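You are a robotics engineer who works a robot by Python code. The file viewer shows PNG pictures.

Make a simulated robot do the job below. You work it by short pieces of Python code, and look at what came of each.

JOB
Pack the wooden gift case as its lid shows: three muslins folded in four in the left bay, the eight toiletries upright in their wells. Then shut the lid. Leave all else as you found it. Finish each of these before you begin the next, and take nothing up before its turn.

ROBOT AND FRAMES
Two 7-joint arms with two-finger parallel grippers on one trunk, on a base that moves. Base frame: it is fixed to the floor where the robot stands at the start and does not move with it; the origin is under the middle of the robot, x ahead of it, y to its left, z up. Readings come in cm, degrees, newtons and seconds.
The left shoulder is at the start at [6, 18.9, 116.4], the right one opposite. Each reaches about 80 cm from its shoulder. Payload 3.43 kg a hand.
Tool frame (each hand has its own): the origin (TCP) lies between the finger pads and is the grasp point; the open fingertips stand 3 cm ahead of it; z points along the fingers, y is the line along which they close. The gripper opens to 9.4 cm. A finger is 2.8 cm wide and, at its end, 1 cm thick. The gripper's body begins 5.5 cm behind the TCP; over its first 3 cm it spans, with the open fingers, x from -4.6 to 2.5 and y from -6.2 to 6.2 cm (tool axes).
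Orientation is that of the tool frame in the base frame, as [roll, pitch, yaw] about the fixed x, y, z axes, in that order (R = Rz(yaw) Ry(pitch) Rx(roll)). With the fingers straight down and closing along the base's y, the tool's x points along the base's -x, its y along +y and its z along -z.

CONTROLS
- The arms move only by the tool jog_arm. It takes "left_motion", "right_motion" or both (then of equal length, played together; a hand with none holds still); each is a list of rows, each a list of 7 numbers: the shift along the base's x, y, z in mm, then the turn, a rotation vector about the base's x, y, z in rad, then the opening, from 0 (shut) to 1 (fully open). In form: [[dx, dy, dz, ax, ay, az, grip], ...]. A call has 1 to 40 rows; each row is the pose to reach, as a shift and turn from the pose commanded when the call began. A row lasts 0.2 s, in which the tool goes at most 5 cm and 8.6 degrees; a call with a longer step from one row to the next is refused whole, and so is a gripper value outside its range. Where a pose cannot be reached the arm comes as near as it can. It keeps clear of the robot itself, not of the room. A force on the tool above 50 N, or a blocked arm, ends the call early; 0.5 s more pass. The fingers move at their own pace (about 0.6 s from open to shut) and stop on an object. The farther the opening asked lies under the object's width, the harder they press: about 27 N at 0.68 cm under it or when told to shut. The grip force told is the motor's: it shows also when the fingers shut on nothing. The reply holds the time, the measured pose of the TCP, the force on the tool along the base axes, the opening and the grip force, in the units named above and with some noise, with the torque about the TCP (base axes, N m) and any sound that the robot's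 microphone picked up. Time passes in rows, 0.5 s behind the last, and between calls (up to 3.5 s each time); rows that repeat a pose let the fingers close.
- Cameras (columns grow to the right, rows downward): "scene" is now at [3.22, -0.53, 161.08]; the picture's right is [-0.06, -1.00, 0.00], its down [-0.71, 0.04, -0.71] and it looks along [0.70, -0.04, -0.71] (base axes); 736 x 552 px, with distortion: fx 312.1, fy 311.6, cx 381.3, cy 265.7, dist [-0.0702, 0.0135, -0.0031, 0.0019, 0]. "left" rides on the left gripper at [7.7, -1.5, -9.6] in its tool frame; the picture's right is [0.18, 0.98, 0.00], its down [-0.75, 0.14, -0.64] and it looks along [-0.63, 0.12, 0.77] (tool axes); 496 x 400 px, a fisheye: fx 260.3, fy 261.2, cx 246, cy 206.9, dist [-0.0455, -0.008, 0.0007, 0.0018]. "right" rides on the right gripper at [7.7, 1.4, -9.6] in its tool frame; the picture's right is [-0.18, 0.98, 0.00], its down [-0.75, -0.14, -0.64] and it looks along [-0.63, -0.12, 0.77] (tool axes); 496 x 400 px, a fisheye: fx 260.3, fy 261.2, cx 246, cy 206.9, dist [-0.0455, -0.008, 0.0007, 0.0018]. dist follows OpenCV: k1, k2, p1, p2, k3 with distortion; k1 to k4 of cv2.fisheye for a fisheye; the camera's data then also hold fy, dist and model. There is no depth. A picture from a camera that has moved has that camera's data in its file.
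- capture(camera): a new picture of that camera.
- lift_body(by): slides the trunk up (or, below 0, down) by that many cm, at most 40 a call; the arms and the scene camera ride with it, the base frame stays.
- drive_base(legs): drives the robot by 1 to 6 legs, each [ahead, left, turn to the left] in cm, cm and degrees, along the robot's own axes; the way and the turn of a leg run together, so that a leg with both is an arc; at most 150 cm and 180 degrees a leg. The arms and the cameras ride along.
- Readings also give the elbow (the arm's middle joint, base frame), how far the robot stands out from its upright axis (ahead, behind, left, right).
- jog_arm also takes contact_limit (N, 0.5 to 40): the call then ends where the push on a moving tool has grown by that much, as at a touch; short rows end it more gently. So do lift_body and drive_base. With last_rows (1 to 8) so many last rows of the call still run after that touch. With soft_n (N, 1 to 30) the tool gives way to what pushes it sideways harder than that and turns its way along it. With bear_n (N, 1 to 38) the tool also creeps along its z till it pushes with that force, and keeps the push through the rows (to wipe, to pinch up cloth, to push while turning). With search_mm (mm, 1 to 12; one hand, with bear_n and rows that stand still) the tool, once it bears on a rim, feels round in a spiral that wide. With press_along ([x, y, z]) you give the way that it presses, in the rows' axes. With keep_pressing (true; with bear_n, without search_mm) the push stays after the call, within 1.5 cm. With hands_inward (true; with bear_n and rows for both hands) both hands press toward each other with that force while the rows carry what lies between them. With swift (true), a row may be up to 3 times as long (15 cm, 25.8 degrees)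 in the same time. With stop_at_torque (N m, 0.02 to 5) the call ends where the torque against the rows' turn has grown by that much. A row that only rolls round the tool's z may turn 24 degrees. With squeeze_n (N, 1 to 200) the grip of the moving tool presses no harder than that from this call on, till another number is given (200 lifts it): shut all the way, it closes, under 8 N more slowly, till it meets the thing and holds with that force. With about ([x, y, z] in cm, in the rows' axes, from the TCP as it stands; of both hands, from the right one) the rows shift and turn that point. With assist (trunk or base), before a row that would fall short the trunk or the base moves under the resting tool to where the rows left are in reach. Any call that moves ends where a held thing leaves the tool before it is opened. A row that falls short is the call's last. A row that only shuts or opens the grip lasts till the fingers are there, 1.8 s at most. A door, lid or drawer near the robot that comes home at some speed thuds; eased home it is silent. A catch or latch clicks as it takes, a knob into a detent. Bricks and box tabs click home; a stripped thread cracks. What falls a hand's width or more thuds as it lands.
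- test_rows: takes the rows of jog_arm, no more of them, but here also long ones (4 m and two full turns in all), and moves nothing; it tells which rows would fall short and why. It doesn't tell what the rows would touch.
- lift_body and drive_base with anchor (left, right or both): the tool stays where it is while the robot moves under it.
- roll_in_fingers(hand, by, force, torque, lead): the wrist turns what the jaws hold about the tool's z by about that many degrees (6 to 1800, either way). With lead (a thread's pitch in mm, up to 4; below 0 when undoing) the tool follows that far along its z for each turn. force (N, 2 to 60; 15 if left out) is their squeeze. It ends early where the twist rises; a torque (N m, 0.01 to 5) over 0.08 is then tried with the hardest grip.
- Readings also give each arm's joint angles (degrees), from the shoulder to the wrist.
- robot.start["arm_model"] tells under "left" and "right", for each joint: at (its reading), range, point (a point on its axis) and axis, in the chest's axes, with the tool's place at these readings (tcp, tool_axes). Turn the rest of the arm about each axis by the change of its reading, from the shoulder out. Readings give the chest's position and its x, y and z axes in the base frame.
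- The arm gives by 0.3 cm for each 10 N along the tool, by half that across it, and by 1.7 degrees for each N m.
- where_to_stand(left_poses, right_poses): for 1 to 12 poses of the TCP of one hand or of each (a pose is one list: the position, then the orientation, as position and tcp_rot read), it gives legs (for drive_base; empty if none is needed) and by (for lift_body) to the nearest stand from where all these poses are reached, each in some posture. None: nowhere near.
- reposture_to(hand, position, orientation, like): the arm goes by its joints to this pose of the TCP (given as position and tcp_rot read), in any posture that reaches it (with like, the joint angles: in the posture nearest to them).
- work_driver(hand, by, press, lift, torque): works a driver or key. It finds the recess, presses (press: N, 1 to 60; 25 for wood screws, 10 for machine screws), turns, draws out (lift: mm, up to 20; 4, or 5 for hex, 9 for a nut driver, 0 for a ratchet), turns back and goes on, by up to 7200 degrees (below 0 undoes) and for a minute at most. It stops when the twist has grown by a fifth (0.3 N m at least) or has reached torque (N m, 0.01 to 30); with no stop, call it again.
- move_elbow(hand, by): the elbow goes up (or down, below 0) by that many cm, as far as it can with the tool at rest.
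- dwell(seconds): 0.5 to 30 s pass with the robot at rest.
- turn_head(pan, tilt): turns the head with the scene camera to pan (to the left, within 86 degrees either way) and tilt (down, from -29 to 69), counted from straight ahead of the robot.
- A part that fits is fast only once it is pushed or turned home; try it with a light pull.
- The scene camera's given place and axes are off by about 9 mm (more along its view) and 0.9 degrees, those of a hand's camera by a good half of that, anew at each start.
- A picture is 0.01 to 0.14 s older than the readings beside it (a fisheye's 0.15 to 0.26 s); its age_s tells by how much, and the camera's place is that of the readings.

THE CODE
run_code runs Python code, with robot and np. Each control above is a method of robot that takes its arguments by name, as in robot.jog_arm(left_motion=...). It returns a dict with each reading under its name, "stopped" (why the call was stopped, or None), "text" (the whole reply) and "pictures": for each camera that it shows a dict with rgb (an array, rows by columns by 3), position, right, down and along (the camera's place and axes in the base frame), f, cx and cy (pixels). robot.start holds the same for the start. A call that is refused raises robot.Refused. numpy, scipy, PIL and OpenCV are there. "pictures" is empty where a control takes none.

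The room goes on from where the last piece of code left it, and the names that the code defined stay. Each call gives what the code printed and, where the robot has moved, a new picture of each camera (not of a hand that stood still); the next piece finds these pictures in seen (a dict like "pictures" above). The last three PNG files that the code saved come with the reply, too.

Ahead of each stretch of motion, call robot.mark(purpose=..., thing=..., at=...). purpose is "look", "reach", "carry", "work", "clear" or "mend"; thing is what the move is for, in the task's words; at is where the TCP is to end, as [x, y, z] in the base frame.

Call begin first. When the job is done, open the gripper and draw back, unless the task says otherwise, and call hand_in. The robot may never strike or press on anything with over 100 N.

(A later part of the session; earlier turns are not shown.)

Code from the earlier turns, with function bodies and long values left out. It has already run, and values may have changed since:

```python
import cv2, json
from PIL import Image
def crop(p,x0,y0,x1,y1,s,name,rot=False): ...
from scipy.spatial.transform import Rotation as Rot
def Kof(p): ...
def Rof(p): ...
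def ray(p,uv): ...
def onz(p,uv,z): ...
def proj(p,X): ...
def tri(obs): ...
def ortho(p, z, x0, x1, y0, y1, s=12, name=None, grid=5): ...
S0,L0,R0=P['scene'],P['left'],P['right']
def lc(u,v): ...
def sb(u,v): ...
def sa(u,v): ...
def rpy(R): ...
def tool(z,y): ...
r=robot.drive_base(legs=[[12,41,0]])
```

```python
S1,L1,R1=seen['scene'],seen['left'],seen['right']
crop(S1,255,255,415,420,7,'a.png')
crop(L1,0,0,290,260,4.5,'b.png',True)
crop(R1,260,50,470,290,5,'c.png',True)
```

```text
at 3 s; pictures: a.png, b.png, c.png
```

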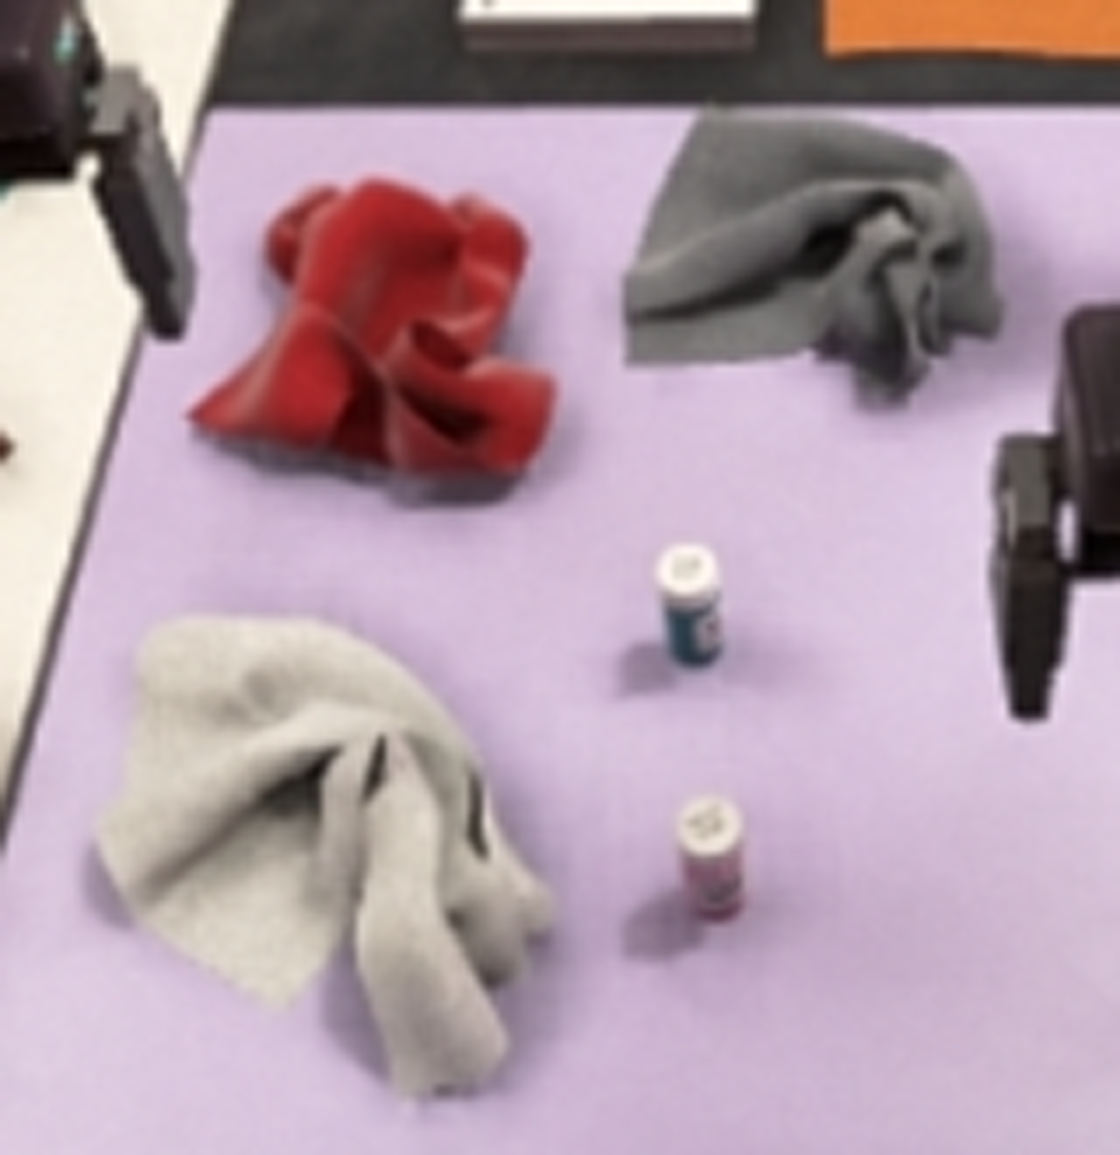

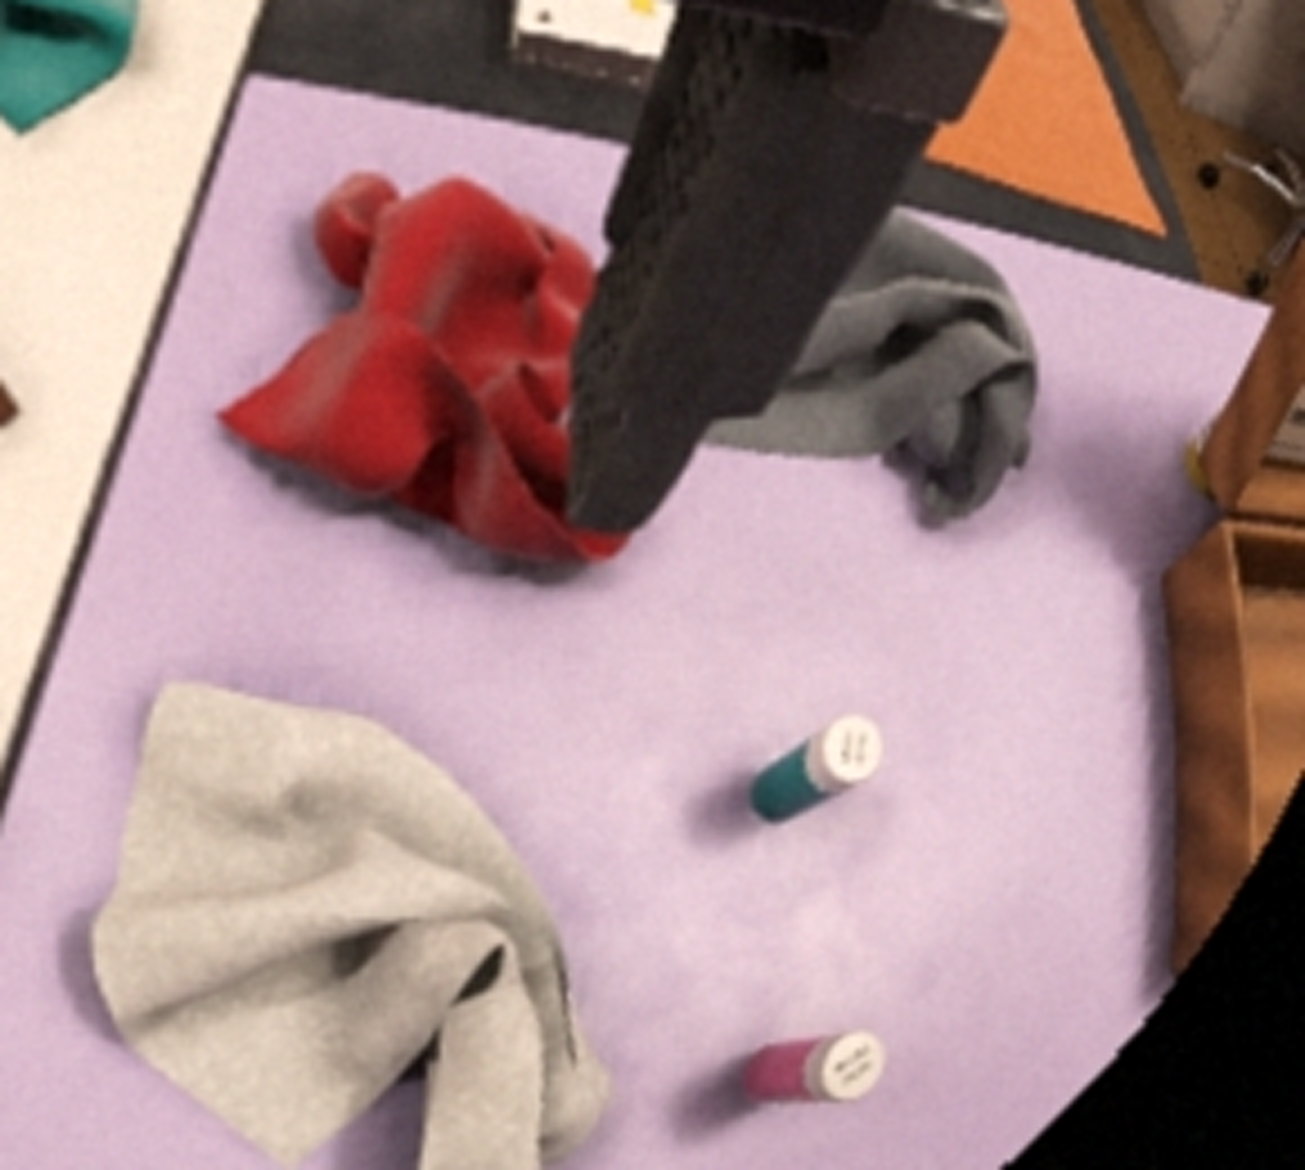

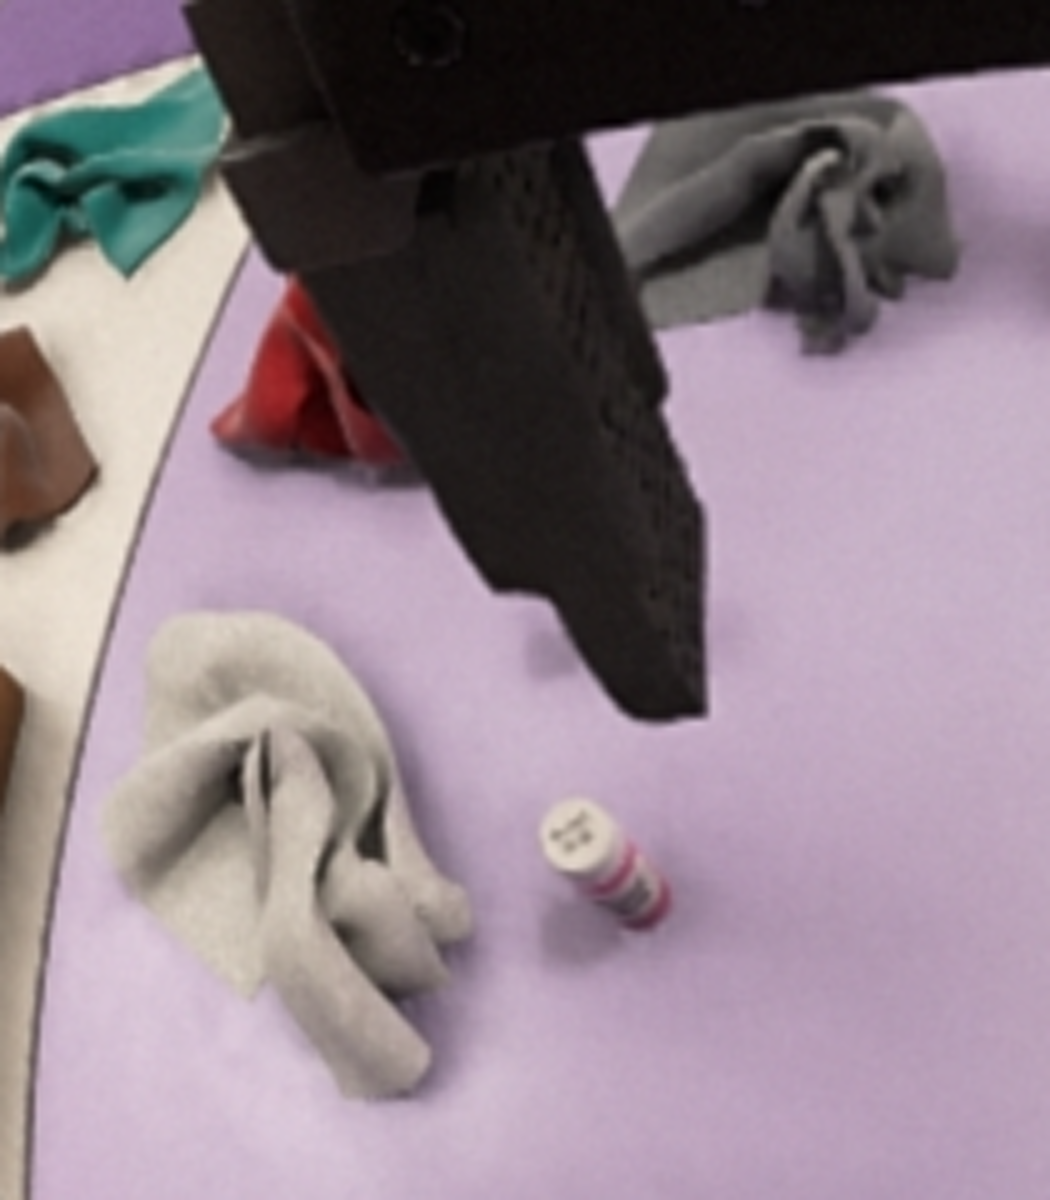

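```python
def tiles(items,name,half=10,s=10,cols=6):
    T=[]
    for lab,p,uv in items:
        u,v=uv
        M=np.array([[1/s,0,u-half+0.0],[0,1/s,v-half+0.0]])
        t=cv2.warpAffine(p['rgb'],M,(2*half*s+1,2*half*s+1),flags=cv2.INTER_CUBIC|cv2.WARP_INVERSE_MAP)
        c=half*s
        cv2.line(t,(c-6,c),(c+6,c),(0,255,0),1);cv2.line(t,(c,c-6),(c,c+6),(0,255,0),1)
        cv2.putText(t,lab,(2,12),0,.45,(0,255,255),1)
        T.append(t)
    while len(T)%cols: T.append(np.zeros_like(T[0]))
    Image.fromarray(np.vstack([np.hstack(T[i:i+cols]) for i in range(0,len(T),cols)])).save(name)
PIC={'S0':S0,'L0':L0,'R0':R0,'S1':S1,'L1':L1,'R1':R1}
OBS={
'neroli':{'S0':sb(845,688),'L0':lc(640,848),'R0':(446,145),'S1':(447,392),'R1':(194,99)},
'lime':{'S0':sb(1015,683),'L0':lc(917,870),'R0':(380,147),'S1':(506,388),'R1':(105,125)},
'lip':{'S0':sb(1187,718),'L0':lc(1110,913),'R0':(289,131),'R1':(40,131)},
'rose':{'S0':sb(622,631),'L0':lc(310,640),'S1':(356,372.5),'R1':(354.5,123),'L1':(100.5,23)},
'mint':{'S0':sb(650,537),'R0':(484,204),'S1':(353,336),'L1':(100.5,93.5)},
'tFR':{'S0':sb(1301,858),'R0':(217,63),'R1':(19,91)},
'tFL':{'L0':lc(42,722),'S1':(235,453),'R1':(462,37)},
'tBL':{'S1':(284.5,270.5),'L1':(234.5,243.5)},
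'cFL':{'S0':sa(95,945),'L0':lc(652,712),'R0':(439,178),'S1':(436,366),'R1':(216,142)},
'wblue':{'S0':sa(677,662),'L0':lc(1006,560),'R0':(328,244),'S1':(506,316),'R1':(100.5,231)},
'wmint':{'S0':sa(664,872),'L0':lc(1012,703),'S1':(516,349),'R1':(102,185)},
'wlip':{'L0':lc(1141,714),'R0':(267.5,207.5),'R1':(60.5,193)},
'wrose':{'S0':sa(815,873),'L0':lc(1083,709),'R0':(301.5,204.5),'S1':(541,349),'R1':(79,189)},
'wsleep':{'S0':sa(888,769),'L0':lc(1109,645),'R0':(283.5,228),'S1':(546,333),'R1':(79,211)},
}
it=[(k+' '+c,PIC[c],uv) for k,o in OBS.items() for c,uv in o.items()]
tiles(it[:30],'a.png',half=11,s=9);tiles(it[30:],'b.png',half=11,s=9)
```

```text
at 3 s; pictures: a.png, b.png
```

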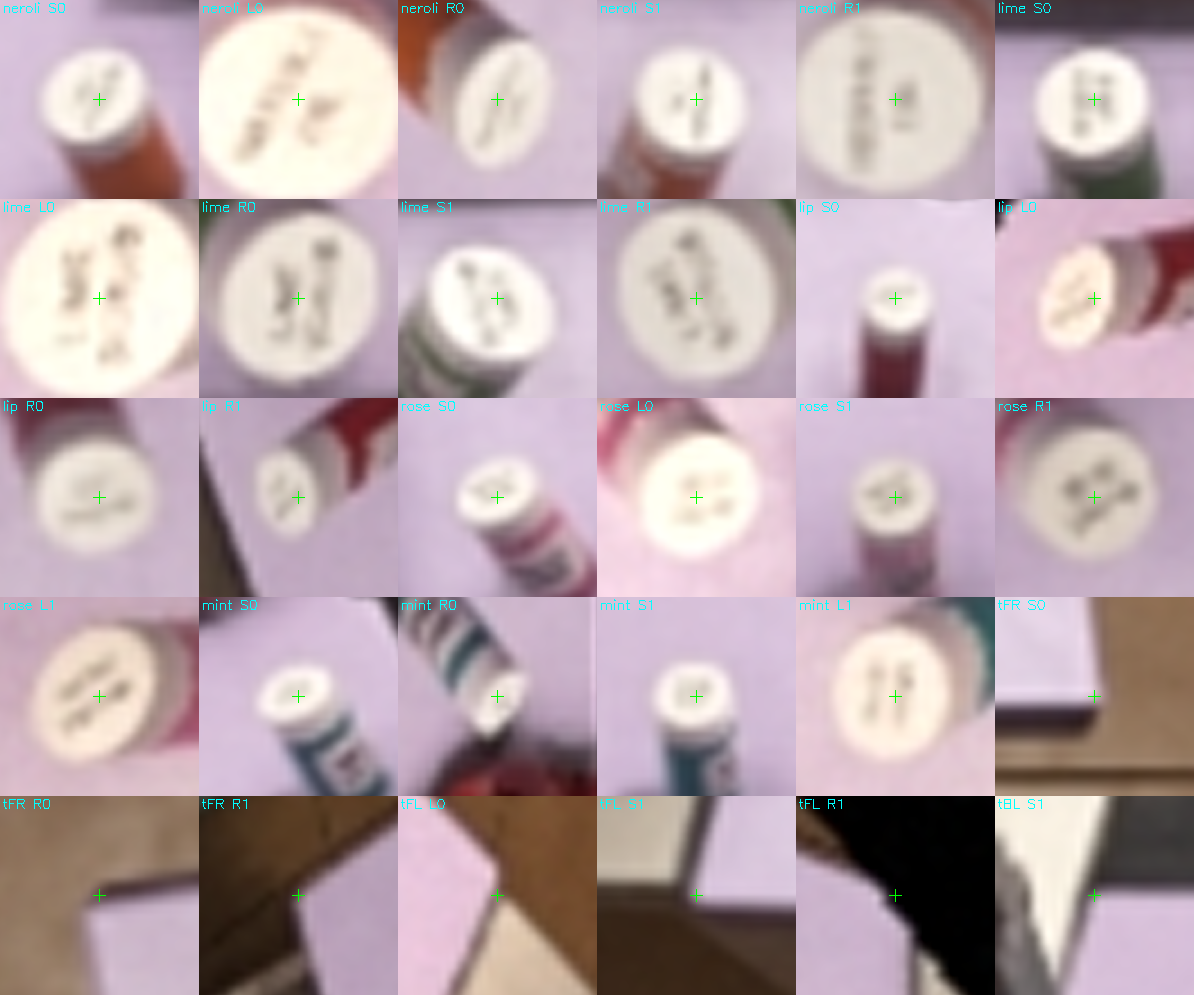

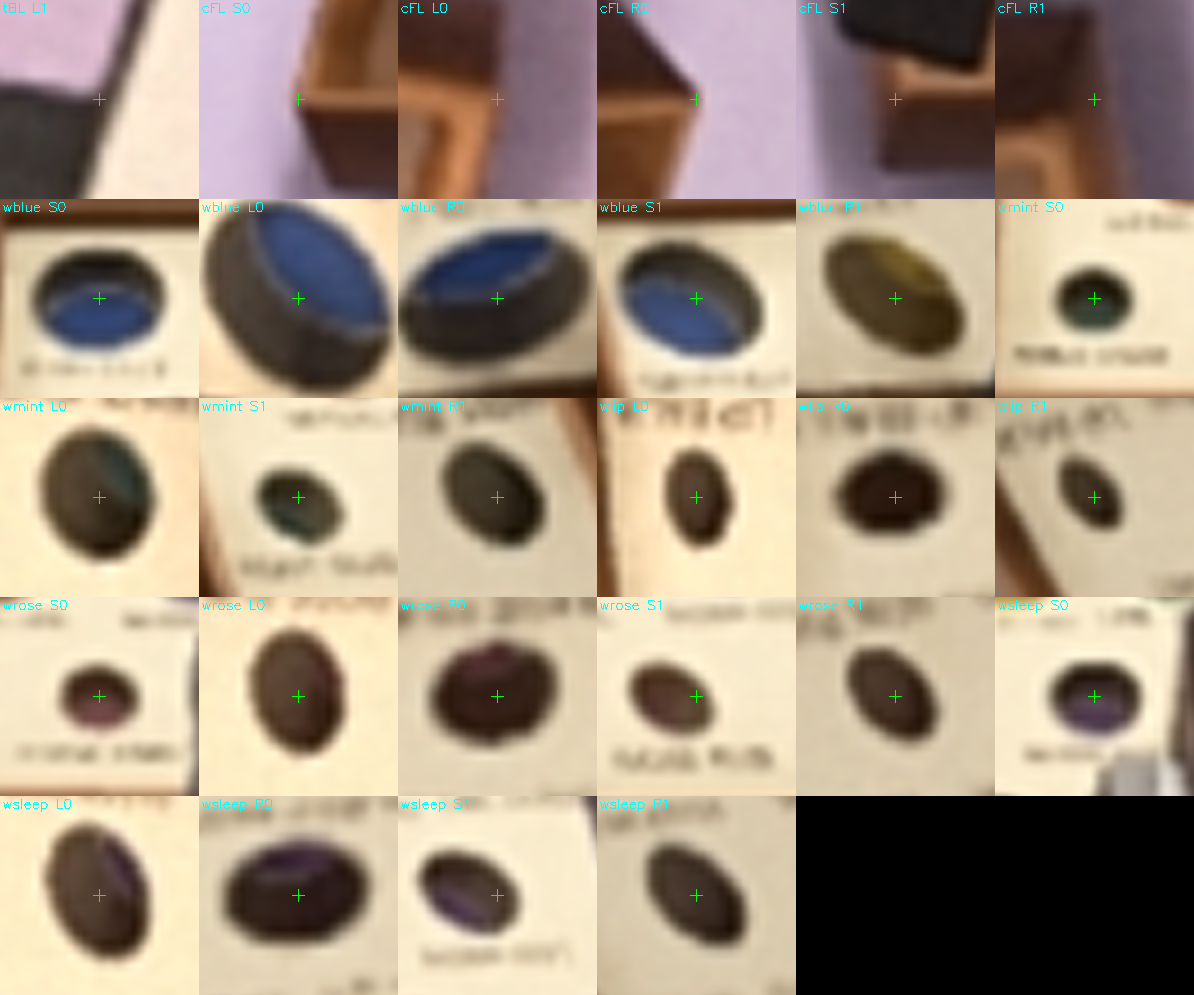

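```python
cor=[(-5,-4),(1,4),(5,4),(-5,1),(-6,2),(-2,3),(3,-1),(0,1),(-5,5),(1,-5),(2,1),(-17,-2),(-3,1),(-12,-3),(-1,-5),(3,-2),(-2,0),(-2,-4),
(-4,-3),(-2,-2),(2,7),(-3,-2),(-5,-3),(8,9),(-15,15),(-1,3),(2,-22),(-6,9),None,(1,-5),
(0,-2),(0,7),(2,-16),(4,-3),(-18,-9),(-21,23),(0,1),(0,-5),(-3,-2),(-5,0),None,(0,1),(-1,-3),(2,10),(-3,-2),(3,2),(-4,-4),(-3,-4),(1,1),(-1,-4),(-4,-4),(-25,2),(-2,-1),(2,2),(-1,-4),(-2,-4),(-28,-3),(0,0)]
assert len(cor)==len(it)
for (lab,p,uv),c in zip(it,cor):
    k,cn=lab.split()
    if c is None: del OBS[k][cn]
    else: OBS[k][cn]=(uv[0]+c[0]/9,uv[1]+c[1]/9)
from scipy.optimize import least_squares
CAL={'S':np.zeros(6),'L':np.zeros(6),'R':np.zeros(6)}
def app(p,c,e=None):
    q=dict(p);R=Rof(p)
    q['position']=np.array(p['position'])+R@c[:3]
    R=R@Rot.from_rotvec(np.radians(c[3:])).as_matrix()
    if e is not None:
        q['position']=q['position']+e[:3];R=Rot.from_rotvec(np.radians(e[3:])).as_matrix()@R
    q['right'],q['down'],q['along']=R.T
    return q
def cal(p,c): return app(p,CAL[c[0].upper()])
ZSAME=[['tFR','tFL','tBL'],['wblue','wmint','wlip','wrose','wsleep']]
FIX={}
def bundle(verbose=True):
    ks=list(OBS);pn=[n for n in PIC if any(n in OBS[k] for k in ks)]
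    X0=np.array([tri([(PIC[c],uv) for c,uv in OBS[k].items()])[0] for k in ks])
    def un(x): return {c:x[6*i:6*i+6] for i,c in enumerate('SLR')},x[18:18+6*len(pn)].reshape(-1,6),x[18+6*len(pn):].reshape(-1,3)
    def f(x):
        C,E,X=un(x);r=[]
        for j,n in enumerate(pn):
            q=app(PIC[n],C[n[0]],E[j]);ii=[i for i,k in enumerate(ks) if n in OBS[k]]
            r+=list(((proj(q,X[ii])-np.array([OBS[ks[i]][n] for i in ii]))/.4).ravel())
        r+=list(C['S']/[.5,.5,.8,.6,.6,.6])+list(C['L']/[.3,.3,.4,.35,.35,.35])+list(C['R']/[.3,.3,.4,.35,.35,.35])
        r+=list((E/[.15,.15,.15,.15,.15,.15]).ravel())
        for g in ZSAME:
            z=np.array([X[ks.index(k),2] for k in g]);r+=list((z-z.mean())/.03)
        for k,z in FIX.items(): r.append((X[ks.index(k),2]-z)/.08)
        return np.array(r)
    s=least_squares(f,np.r_[np.zeros(18+6*len(pn)),X0.ravel()],loss='soft_l1',f_scale=2)
    C,E,X=un(s.x);CAL.update(C)
    global PT,EE
    PT=dict(zip(ks,X));EE=dict(zip(pn,E))
    if verbose:
        print({c:v.round(2) for c,v in C.items()});print({n:e.round(2).tolist() for n,e in EE.items()})
        for k in ks: print(k,PT[k].round(2),{n:(proj(app(PIC[n],C[n[0]],EE[n]),PT[k])-uv).round(1).tolist() for n,uv in OBS[k].items()})
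bundle()
```

```text
{'S': array([ 0.67,  0.25,  0.37, -0.1 ,  0.59,  0.18]), 'L': array([ 0.04, -0.08, -0.03,  0.07,  0.13,  0.16]), 'R': array([ 0.2 ,  0.15, -0.1 , -0.07, -0.08, -0.13])}
{'S0': [-0.01, -0.0, 0.01, 0.01, 0.0, 0.01], 'L0': [-0.01, -0.03, 0.02, 0.01, -0.0, -0.02], 'R0': [0.01, 0.0, 0.03, -0.05, 0.02, -0.0], 'S1': [0.0, -0.05, -0.04, -0.02, 0.01, -0.04], 'L1': [-0.01, 0.04, -0.03, 0.03, 0.02, 0.01], 'R1': [0.02, 0.04, 0.01, 0.02, -0.02, 0.01]}
neroli [44.28 21.87 86.4 ] {'S0': [-0.0, 0.1], 'L0': [-0.3, 0.0], 'R0': [0.1, 0.2], 'S1': [-0.1, 0.2], 'R1': [0.1, -0.1]}
lime [44.06  6.96 85.79] {'S0': [0.1, 0.0], 'L0': [-0.1, -0.2], 'R0': [0.0, 0.0], 'S1': [-0.2, -0.0], 'R1': [0.1, 0.1]}
lip [39.59 -7.83 86.27] {'S0': [0.1, 0.0], 'L0': [0.0, 0.1], 'R0': [0.0, 0.0], 'R1': [-0.1, -0.1]}
rose [51.28 43.53 86.24] {'S0': [0.1, -0.1], 'L0': [0.1, -0.1], 'S1': [-0.1, -0.0], 'R1': [0.0, 0.1], 'L1': [0.0, 0.0]}
mint [62.09 44.05 86.31] {'S0': [-0.0, -0.1], 'R0': [0.0, -0.0], 'S1': [0.1, 0.1], 'L1': [0.0, -0.0]}
tFR [ 29.19 -16.66  80.02] {'S0': [-0.1, -0.2], 'R0': [-0.1, -0.1], 'R1': [0.0, 0.0]}
tFL [35.54 72.81 80.02] {'L0': [-0.0, -0.2], 'S1': [-0.1, -0.1]}
tBL [95.42 68.49 80.02] {'S1': [0.0, -0.1], 'L1': [0.0, -0.0]}
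cFL [51.95 22.64 85.5 ] {'S0': [-0.6, 0.2], 'L0': [0.3, 1.1], 'R0': [-0.2, -0.3], 'S1': [2.4, 0.3], 'R1': [-0.2, -0.0]}
wblue [66.23 -1.42 84.55] {'S0': [0.0, 0.1], 'L0': [-0.0, 0.2], 'R0': [-0.1, -0.0], 'S1': [-0.1, 0.2]}
wmint [54.94 -0.43 84.55] {'S0': [0.0, 0.1], 'L0': [-0.1, -0.1], 'S1': [-0.1, -0.3], 'R1': [0.0, -0.0]}
wlip [ 54.09 -12.77  84.54] {'L0': [-0.0, -0.2], 'R0': [0.1, 0.1], 'R1': [-0.0, 0.2]}
wrose [54.5  -6.71 84.55] {'S0': [0.0, 0.0], 'L0': [0.1, -0.2], 'R0': [0.0, 0.1], 'S1': [0.0, -0.0], 'R1': [-0.0, 0.1]}
wsleep [ 59.61 -10.37  84.55] {'S0': [0.2, -0.1], 'L0': [0.0, -0.1], 'R0': [0.0, -0.0], 'S1': [-0.0, -0.2], 'R1': [0.1, -0.1]}
at 3 s; pictures: none, as the robot has not moved
```

```python
cS1,cL1,cR1=cal(S1,'S'),cal(L1,'L'),cal(R1,'R')
ortho(cS1,80.5,33,98,18,76,18,'a.png')
ortho(cL1,80.5,33,98,18,76,18,'b.png')
def a1(u,v): return (255+u/7-.5,255+v/7-.5)
def b1(u,v): return (290-u/4.5-.5,260-v/4.5-.5)
def c1(u,v): return (470-u/5-.5,290-v/5-.5)
print('red corner',tri([(cS1,a1(188,416)),(cL1,b1(218,414)),(cR1,c1(210,430))]))
print('red corner2',tri([(cS1,a1(518,472)),(cL1,b1(612,560))]))
print('white c',tri([(cS1,a1(278,1012)),(cL1,b1(290,1166)),(cR1,c1(250,1000))]))
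print('white c2',tri([(cS1,a1(160,622)),(cL1,b1(166,684)),(cR1,c1(165,618))]))
print('white top',tri([(cS1,a1(386,737)),(cL1,b1(500,945)),(cR1,c1(268,728))]))
print('red top',tri([(cS1,a1(372,178)),(cL1,b1(455,178))]))
print('red top',tri([(cS1,a1(415,320)),(cL1,b1(527,365))]))
```

```text
red corner (array([74.88, 66.61, 81.25]), [array([ 0.2, -0.1]), array([ 0.5, -0.6]), array([-0. ,  0.3])])
red corner2 (array([70.19, 51.54, 82.36]), [array([ 0.1, -0.5]), array([ 0.4, -0.8])])
white c (array([47.81, 59.74, 80.4 ]), [array([0.8, 0. ]), array([ 1. , -0.1]), array([0.5, 0.2])])
white c2 (array([64.19, 66.39, 81.27]), [array([-0.1,  0.2]), array([-0.7,  0.8]), array([ 0.2, -0.4])])
white top (array([55.67, 55.46, 86.31]), [array([ 0.3, -0.2]), array([ 0.4, -0.2]), array([ 0.2, -0.1])])
red top (array([84.89, 58.54, 85.42]), [array([-0.,  0.]), array([-0.,  0.])])
red top (array([75.57, 55.77, 86.28]), [array([-0., -0.]), array([ 0. , -0.1])])
at 3 s; pictures: a.png, b.png
```

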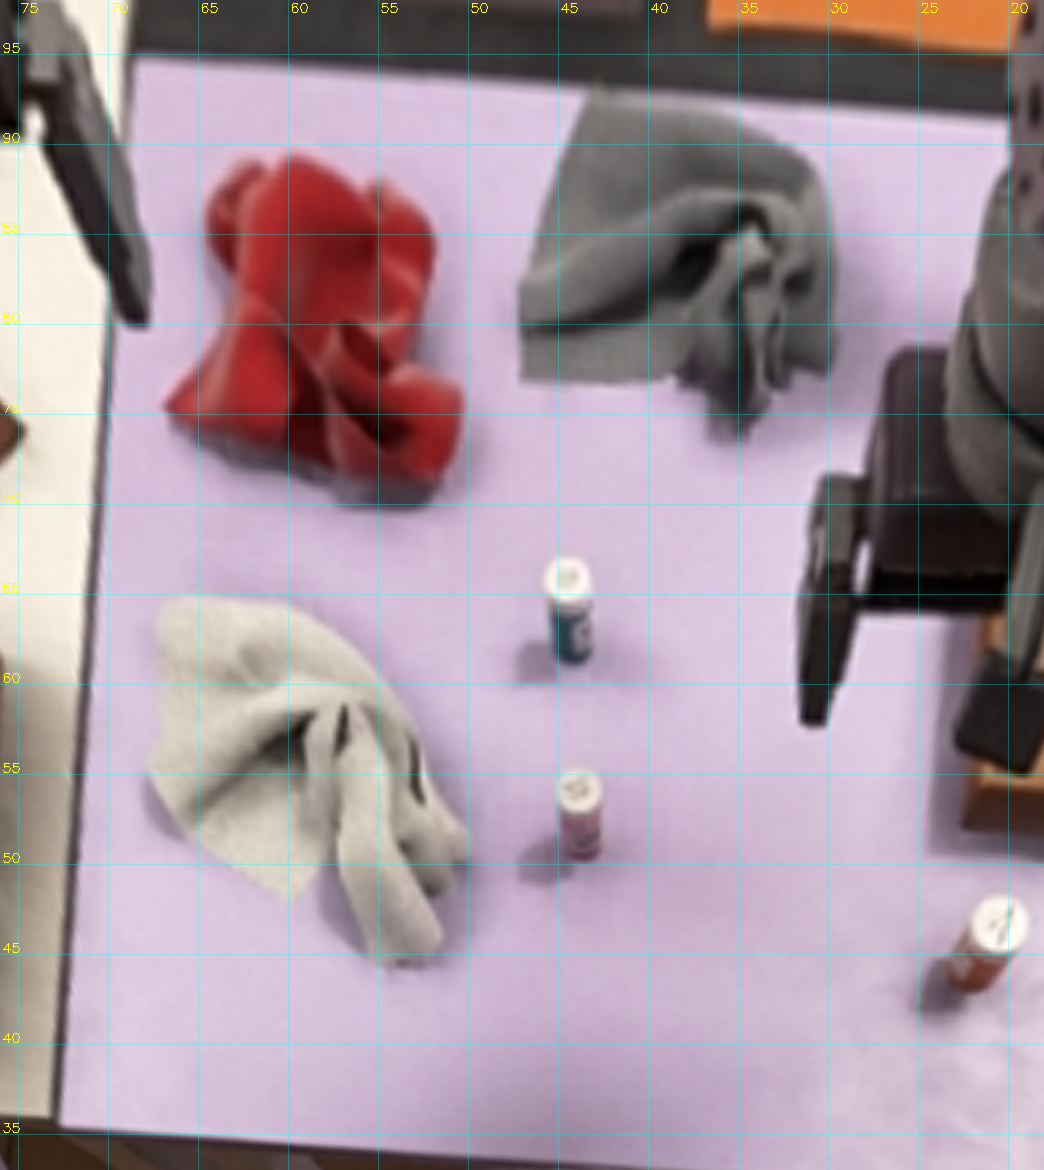

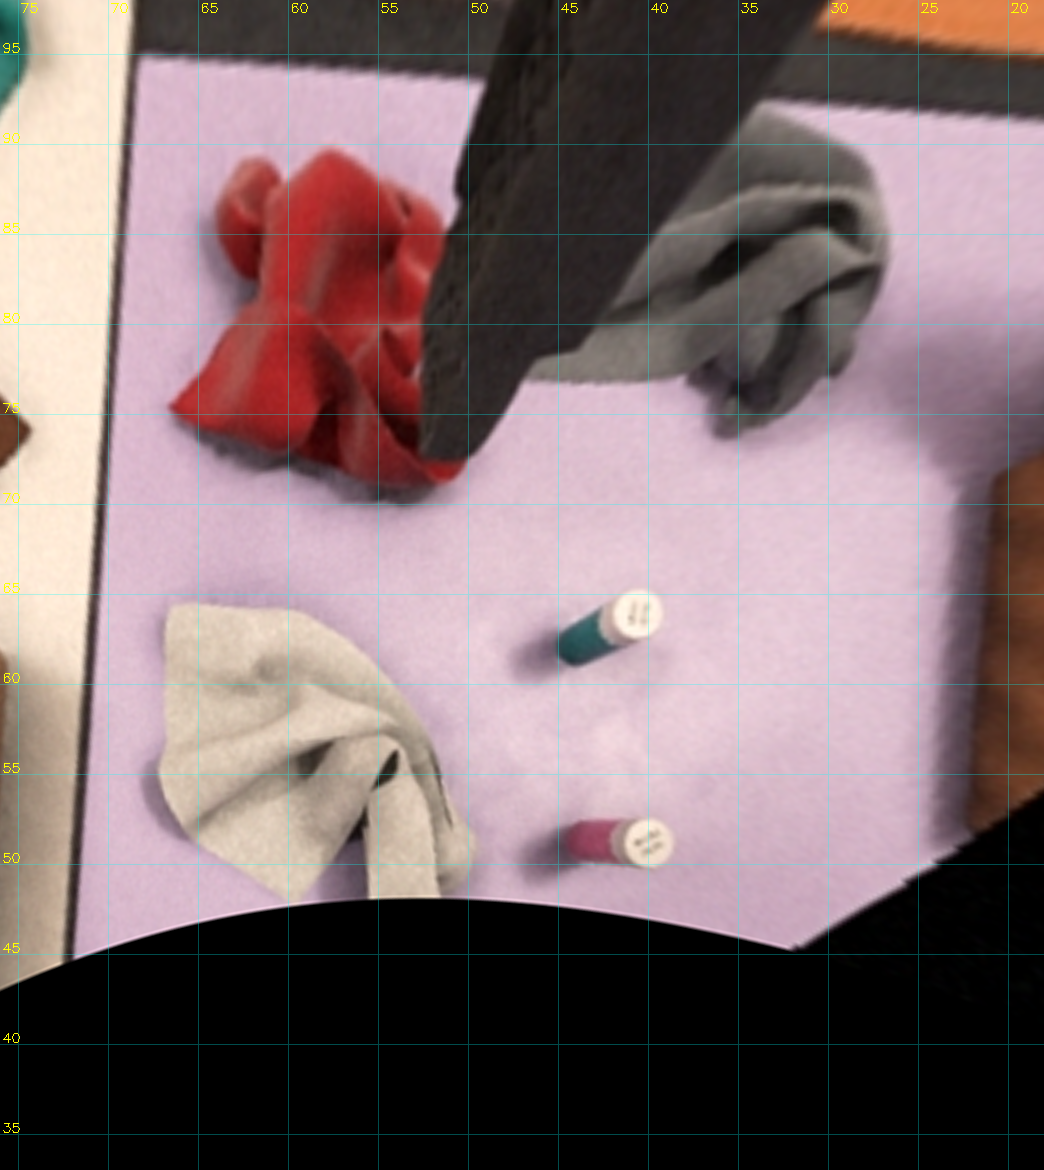

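```python
from scipy.interpolate import PchipInterpolator, CubicHermiteSpline
from scipy.spatial.transform import Slerp
ST=dict(r); GR={'left':1.0,'right':1.0}
def cur(h): return np.array(ST[h+'_position'],float),Rot.from_euler('xyz',ST[h+'_tcp_rot'],degrees=True).as_matrix()
def Rz(a): return Rot.from_euler('z',a,degrees=True).as_matrix()
def Ry(a): return Rot.from_euler('y',a,degrees=True).as_matrix()
def Rx(a): return Rot.from_euler('x',a,degrees=True).as_matrix()
DOWN=tool([0,0,-1],[0,1,0])
def ori(yaw,tilt=0,az=0):
    # fingers down, turned by yaw, then leaned so that they point toward azimuth az by tilt
    return Rz(az)@Ry(-tilt)@Rz(-az)@Rz(yaw)@DOWN
def tip(p,R,d=3.0): return np.array(p,float)-d*R[:,2]   # TCP for a fingertip place
def ang(A,B): return np.degrees(Rot.from_matrix(A@B.T).magnitude())
def plan(L=None,R=None,v=3.0,w=6.0,hold=0,seg=None):
    W={}
    for h,wp in (('left',L),('right',R)):
        if wp is None: continue
        p,Q=cur(h);g=GR[h];l=[(p,Q,g)]
        for a in wp:
            a=tuple(a)+(None,)*(3-len(a))
            p=p if a[0] is None else np.array(a[0],float);Q=Q if a[1] is None else a[1];g=g if a[2] is None else a[2]
            l.append((p,Q,g))
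        W[h]=l
    n=len(next(iter(W.values())))
    vs=np.broadcast_to(v,(n-1,))
    d=np.array([max(max(np.linalg.norm(l[i+1][0]-l[i][0])/vs[i],ang(l[i+1][1],l[i][1])/w,abs(l[i+1][2]-l[i][2])*3,1) for l in W.values()) for i in range(n-1)]) if seg is None else np.array(seg,float)
    t=np.r_[0,np.cumsum(d)];N=int(np.ceil(t[-1]))+1
    while True:
        e=min(1.5/N,.5);u=np.linspace(0,1,201);sp=np.clip(np.minimum(u,1-u)/e,0.15,1);s=np.r_[0,np.cumsum((sp[1:]+sp[:-1])/2)];s/=s[-1]
        ts=np.clip(np.interp(np.arange(1,N+1)/N,u,s)*t[-1],0,t[-1])
        out={};ok=True
        for h,l in W.items():
            ps=PchipInterpolator(t,np.array([a[0] for a in l]))(ts) if n>2 else np.array([np.interp(ts,t,[a[0][k] for a in l]) for k in range(3)]).T
            Qs=Slerp(t,Rot.from_matrix(np.array([a[1] for a in l])))(ts)
            gs=np.interp(ts,t,[a[2] for a in l])
            rv=(Qs*Rot.from_matrix(l[0][1]).inv()).as_rotvec()
            pp=np.vstack([l[0][0],ps]);QQ=Rot.concatenate([Rot.from_matrix(l[0][1]),Qs])
            if np.linalg.norm(np.diff(pp,axis=0),axis=1).max()>4.9 or np.degrees((QQ[1:]*QQ[:-1].inv()).magnitude()).max()>8.4: ok=False
            rows=np.c_[(ps-l[0][0])*10,rv,np.clip(gs,0,1)].round(5).tolist()
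            out[h+'_motion']=rows+[rows[-1]]*hold
        if ok: return out
        N+=1
def brief(r):
    for h in ('left','right'):
        print(h,r[h+'_position'],r[h+'_tcp_rot'],'F',r[h+'_wrist_force'],'w',r[h+'_gripper_width'],r[h+'_gripper_force'],'q',r[h+'_joint angles'])
    known=('time','left_','right_','trunk','robot x','stands','chest','head')
    ex=[l for l in r['text'].split('\n') if not l.startswith(known)]
    print('t',r['time'],'base',r['robot x, y, heading'],'stopped',r['stopped'],ex)
def upd(r,quiet=False):
    ST.update({k:v for k,v in r.items() if k!='pictures'})
    if not quiet: brief(r)
    return r
def test(L=None,R=None,**k):
    m=plan(L,R,**k);print(len(next(iter(m.values()))),'rows:',robot.test_rows(**m)['text'])
def go(L=None,R=None,v=3.0,w=6.0,hold=0,seg=None,quiet=False,**kw):
    m=plan(L,R,v,w,hold,seg)
    r=robot.jog_arm(**m,**kw)
    for h in ('left','right'):
        if h+'_motion' in m: GR[h]=m[h+'_motion'][-1][6]
    return upd(r,quiet)
def mark(p,t,at): robot.mark(purpose=p,thing=t,at=[round(float(a),1) for a in at])
def cap(c):
    return cal(robot.capture(camera=c)['pictures'][c],c[0] if c!='scene' else 'S')
QL=ori(-100,35,-10);QR=ori(90,25,0)
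test(L=[([67,66,97],QL,.5),(tip([76,64.5,82],QL),QL)],R=[([62,50,98],QR,.5),(tip([72,52.5,82],QR),QR)])
```

```text
24 rows: every row is in reach
at 3 s; pictures: scene
```

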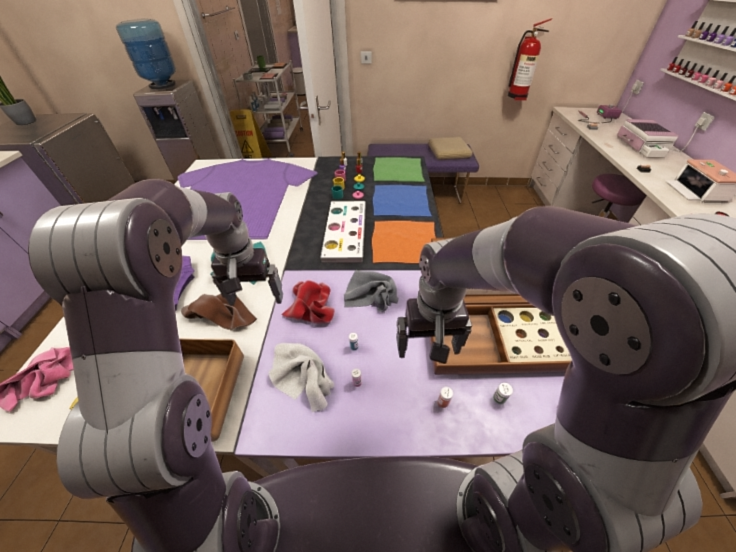

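```python
mark("reach","red muslin",[68,66,95])
r=go(L=[([68,67,95],QL,.6)],R=[([65,49,97],QR,.6)],w=7)
```

```text
left [67.95, 67.16, 95.0] [145.1, 0.1, 80.1] F [0.1, -0.1, -0.1] w 5.7 0.0 q [12.9, 7.1, 80.9, 48.6, 51.3, 16.3, -158.8]
right [64.96, 49.1, 97.07] [-154.9, 0.0, -89.9] F [-0.6, -0.1, -0.1] w 5.67 0.0 q [-34.7, 44.1, 11.1, 84.2, -36.8, 23.5, -24.0]
t 7.0 base [12.01, 41.62, -0.2] stopped None ["left joints allow a turn about the tool's z of: [30.0, -360.0]", "right joints allow a turn about the tool's z of: [200.0, -150.0]"]
at 7 s; pictures: scene, right, left
```

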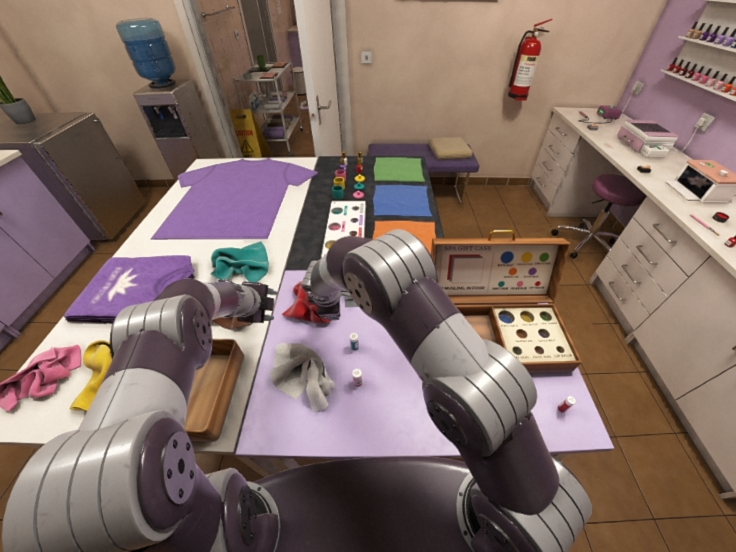

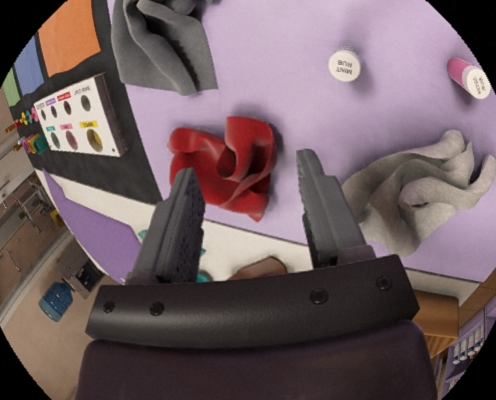

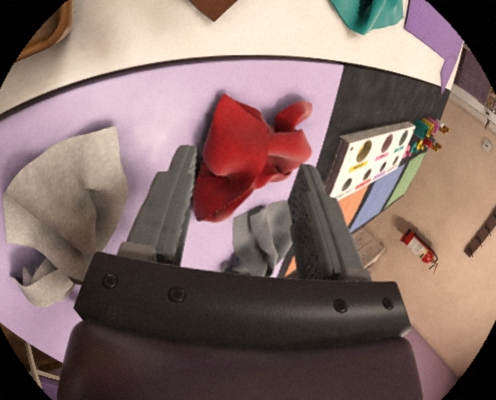

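```python
def avg(c,n=4):
    ps=[robot.capture(camera=c)['pictures'][c] for i in range(n)]
    p=dict(ps[0]);p['rgb']=np.mean([q['rgb'].astype(float) for q in ps],0).round().astype(np.uint8)
    p['position']=np.mean([q['position'] for q in ps],0)
    return p
def gam(im,g=.7): return (255*(im/255.)**g).astype(np.uint8)
L2,R2=avg('left'),avg('right');cL2,cR2=cal(L2,'L'),cal(R2,'R')
crop(gam(R2['rgb']),155,100,295,235,8,'a.png')
crop(gam(L2['rgb']),180,85,320,235,8,'b.png')
```

```text
at 7 s; pictures: a.png, b.png
```

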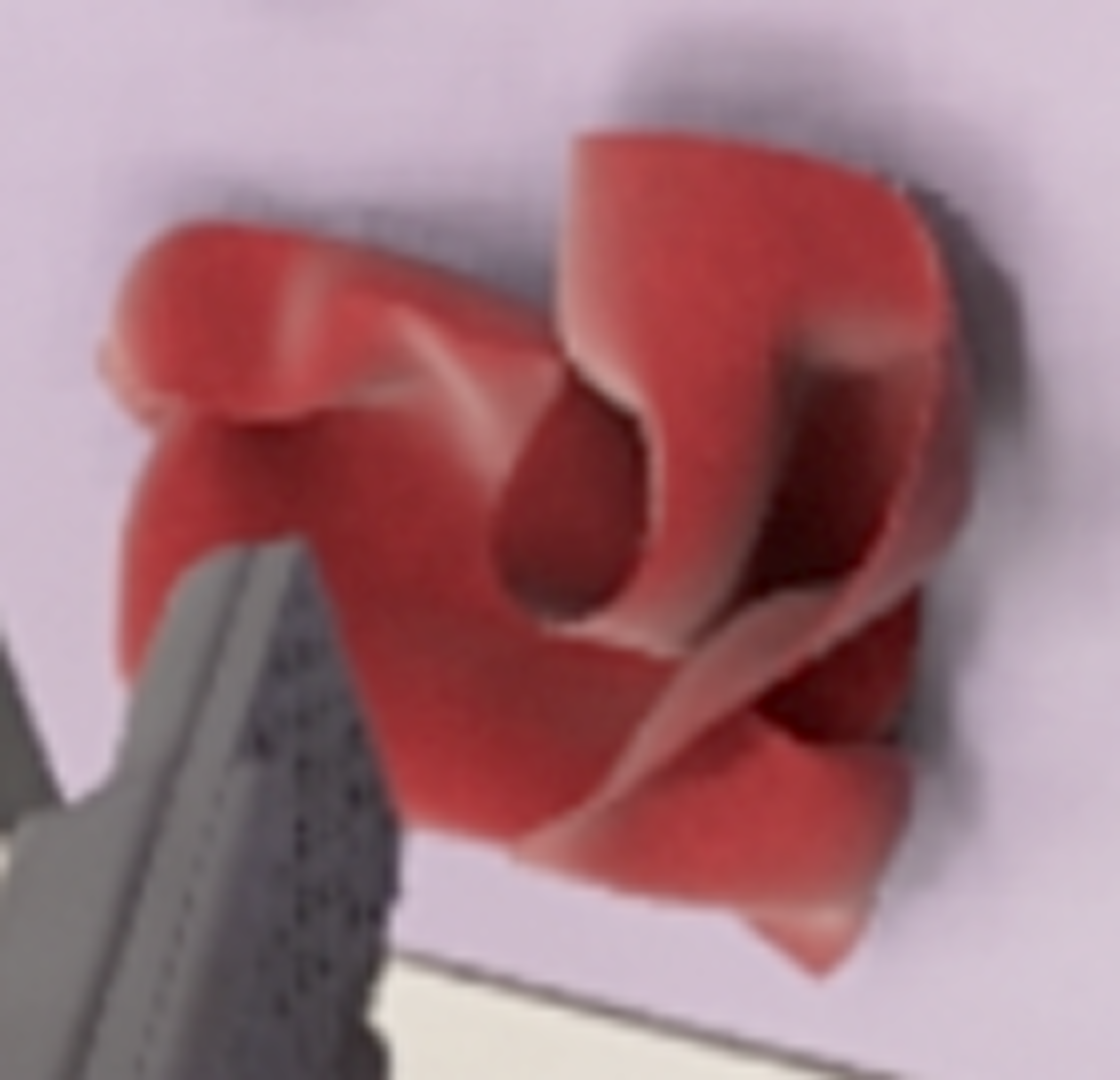

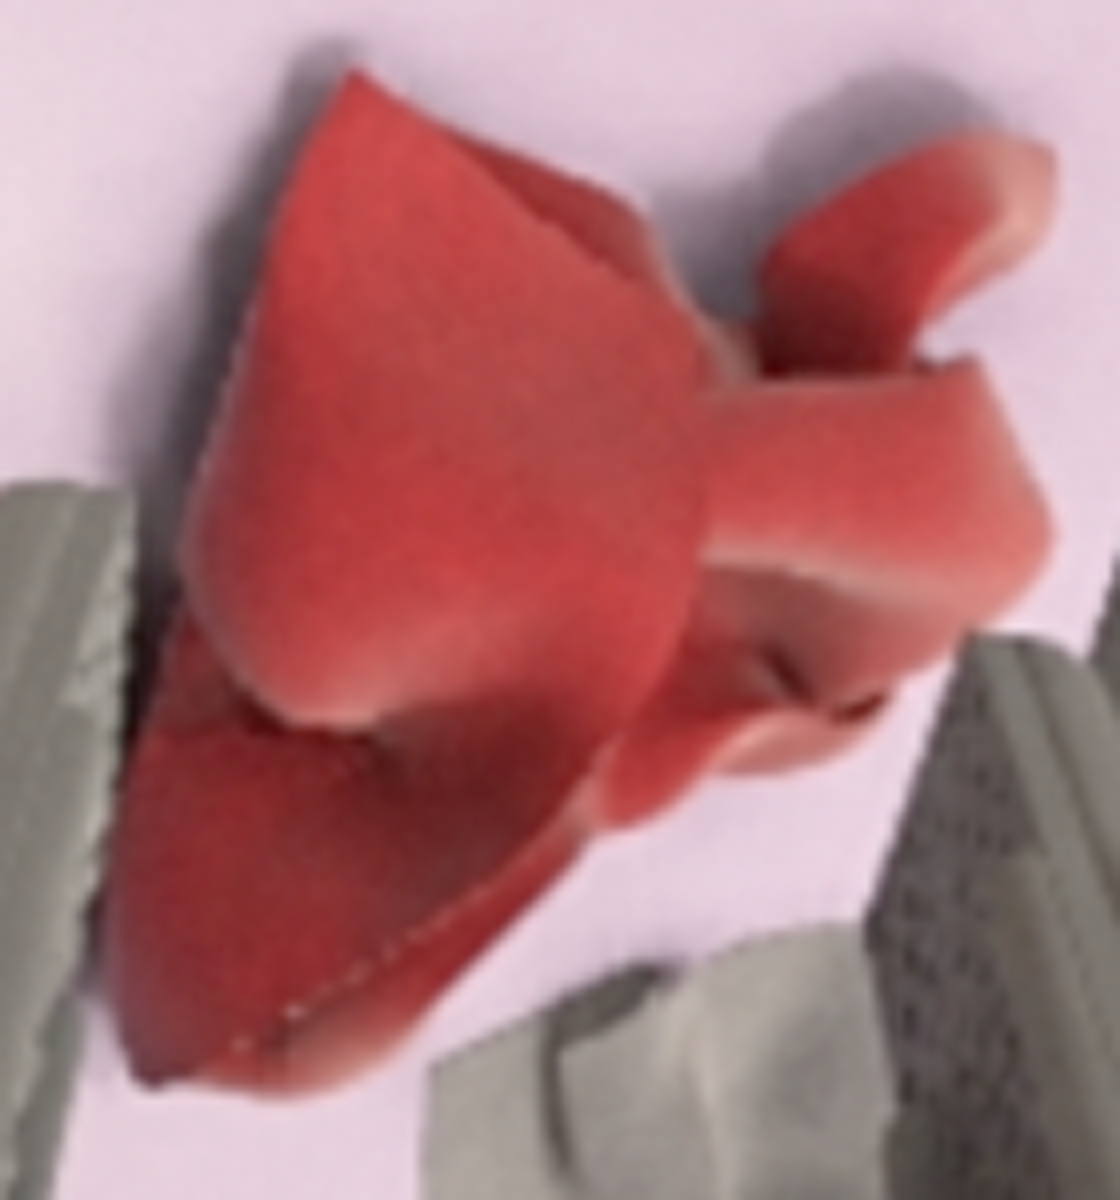

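```python
def a2(u,v): return (155+u/8-.5,100+v/8-.5)
def b2(u,v): return (180+u/8-.5,85+v/8-.5)
print('A',tri([(cS1,a1(188,416)),(cL1,b1(218,414)),(cR2,a2(820,982)),(cL2,b2(354,68))]))
print('B',tri([(cS1,a1(553,378)),(cR2,a2(575,135))]))
print('B-',tri([(cS1,a1(520,472)),(cR2,a2(900,190)),(cL2,b2(150,1085))]))
print('B other edge',tri([(cS1,a1(480,358)),(cR2,a2(562,335))]))
print('top',tri([(cS1,a1(305,302)),(cR2,a2(515,852)),(cL2,b2(700,345)),(cL1,b1(358,310))]))
print('A edge2',tri([(cS1,a1(322,446)),(cR2,a2(910,765)),(cL2,b2(185,545)),(cL1,b1(372,495))]))
print(cR2['position'],cL2['position'])
ortho(cR2,83,62,95,38,72,30,'a.png',grid=2);ortho(cL2,82,62,95,42,76,30,'b.png',grid=2);
```

```text
A (array([74.24, 66.77, 81.94]), [array([-1.2,  0.3]), array([ 2. , -1.5]), array([-3.6, -1.8]), array([-1.1,  4. ])])
B (array([72.93, 49.83, 84.83]), [array([0.1, 0.4]), array([-1.2,  0.7])])
B- (array([70.29, 51.71, 81.88]), [array([-0.5,  0.2]), array([-3.1, -0.8]), array([-2. ,  0.6])])
B other edge (array([74.51, 53.11, 84.19]), [array([0.2, 1. ]), array([-2.6,  1.2])])
top (array([78.55, 62.28, 83.85]), [array([-3.1,  1.1]), array([-5.1, -5.5]), array([0.2, 7. ]), array([ 2.8, -1.1])])
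A edge2 (array([71.66, 60.79, 82.29]), [array([-2.1,  1.1]), array([-5.2, -4. ]), array([-0.1,  5.5]), array([ 2.1, -1.1])])
[ 59.32837445  41.45234733 105.22678219] [ 62.60236106  75.86755999 102.08045953]
at 7 s; pictures: a.png, b.png
```

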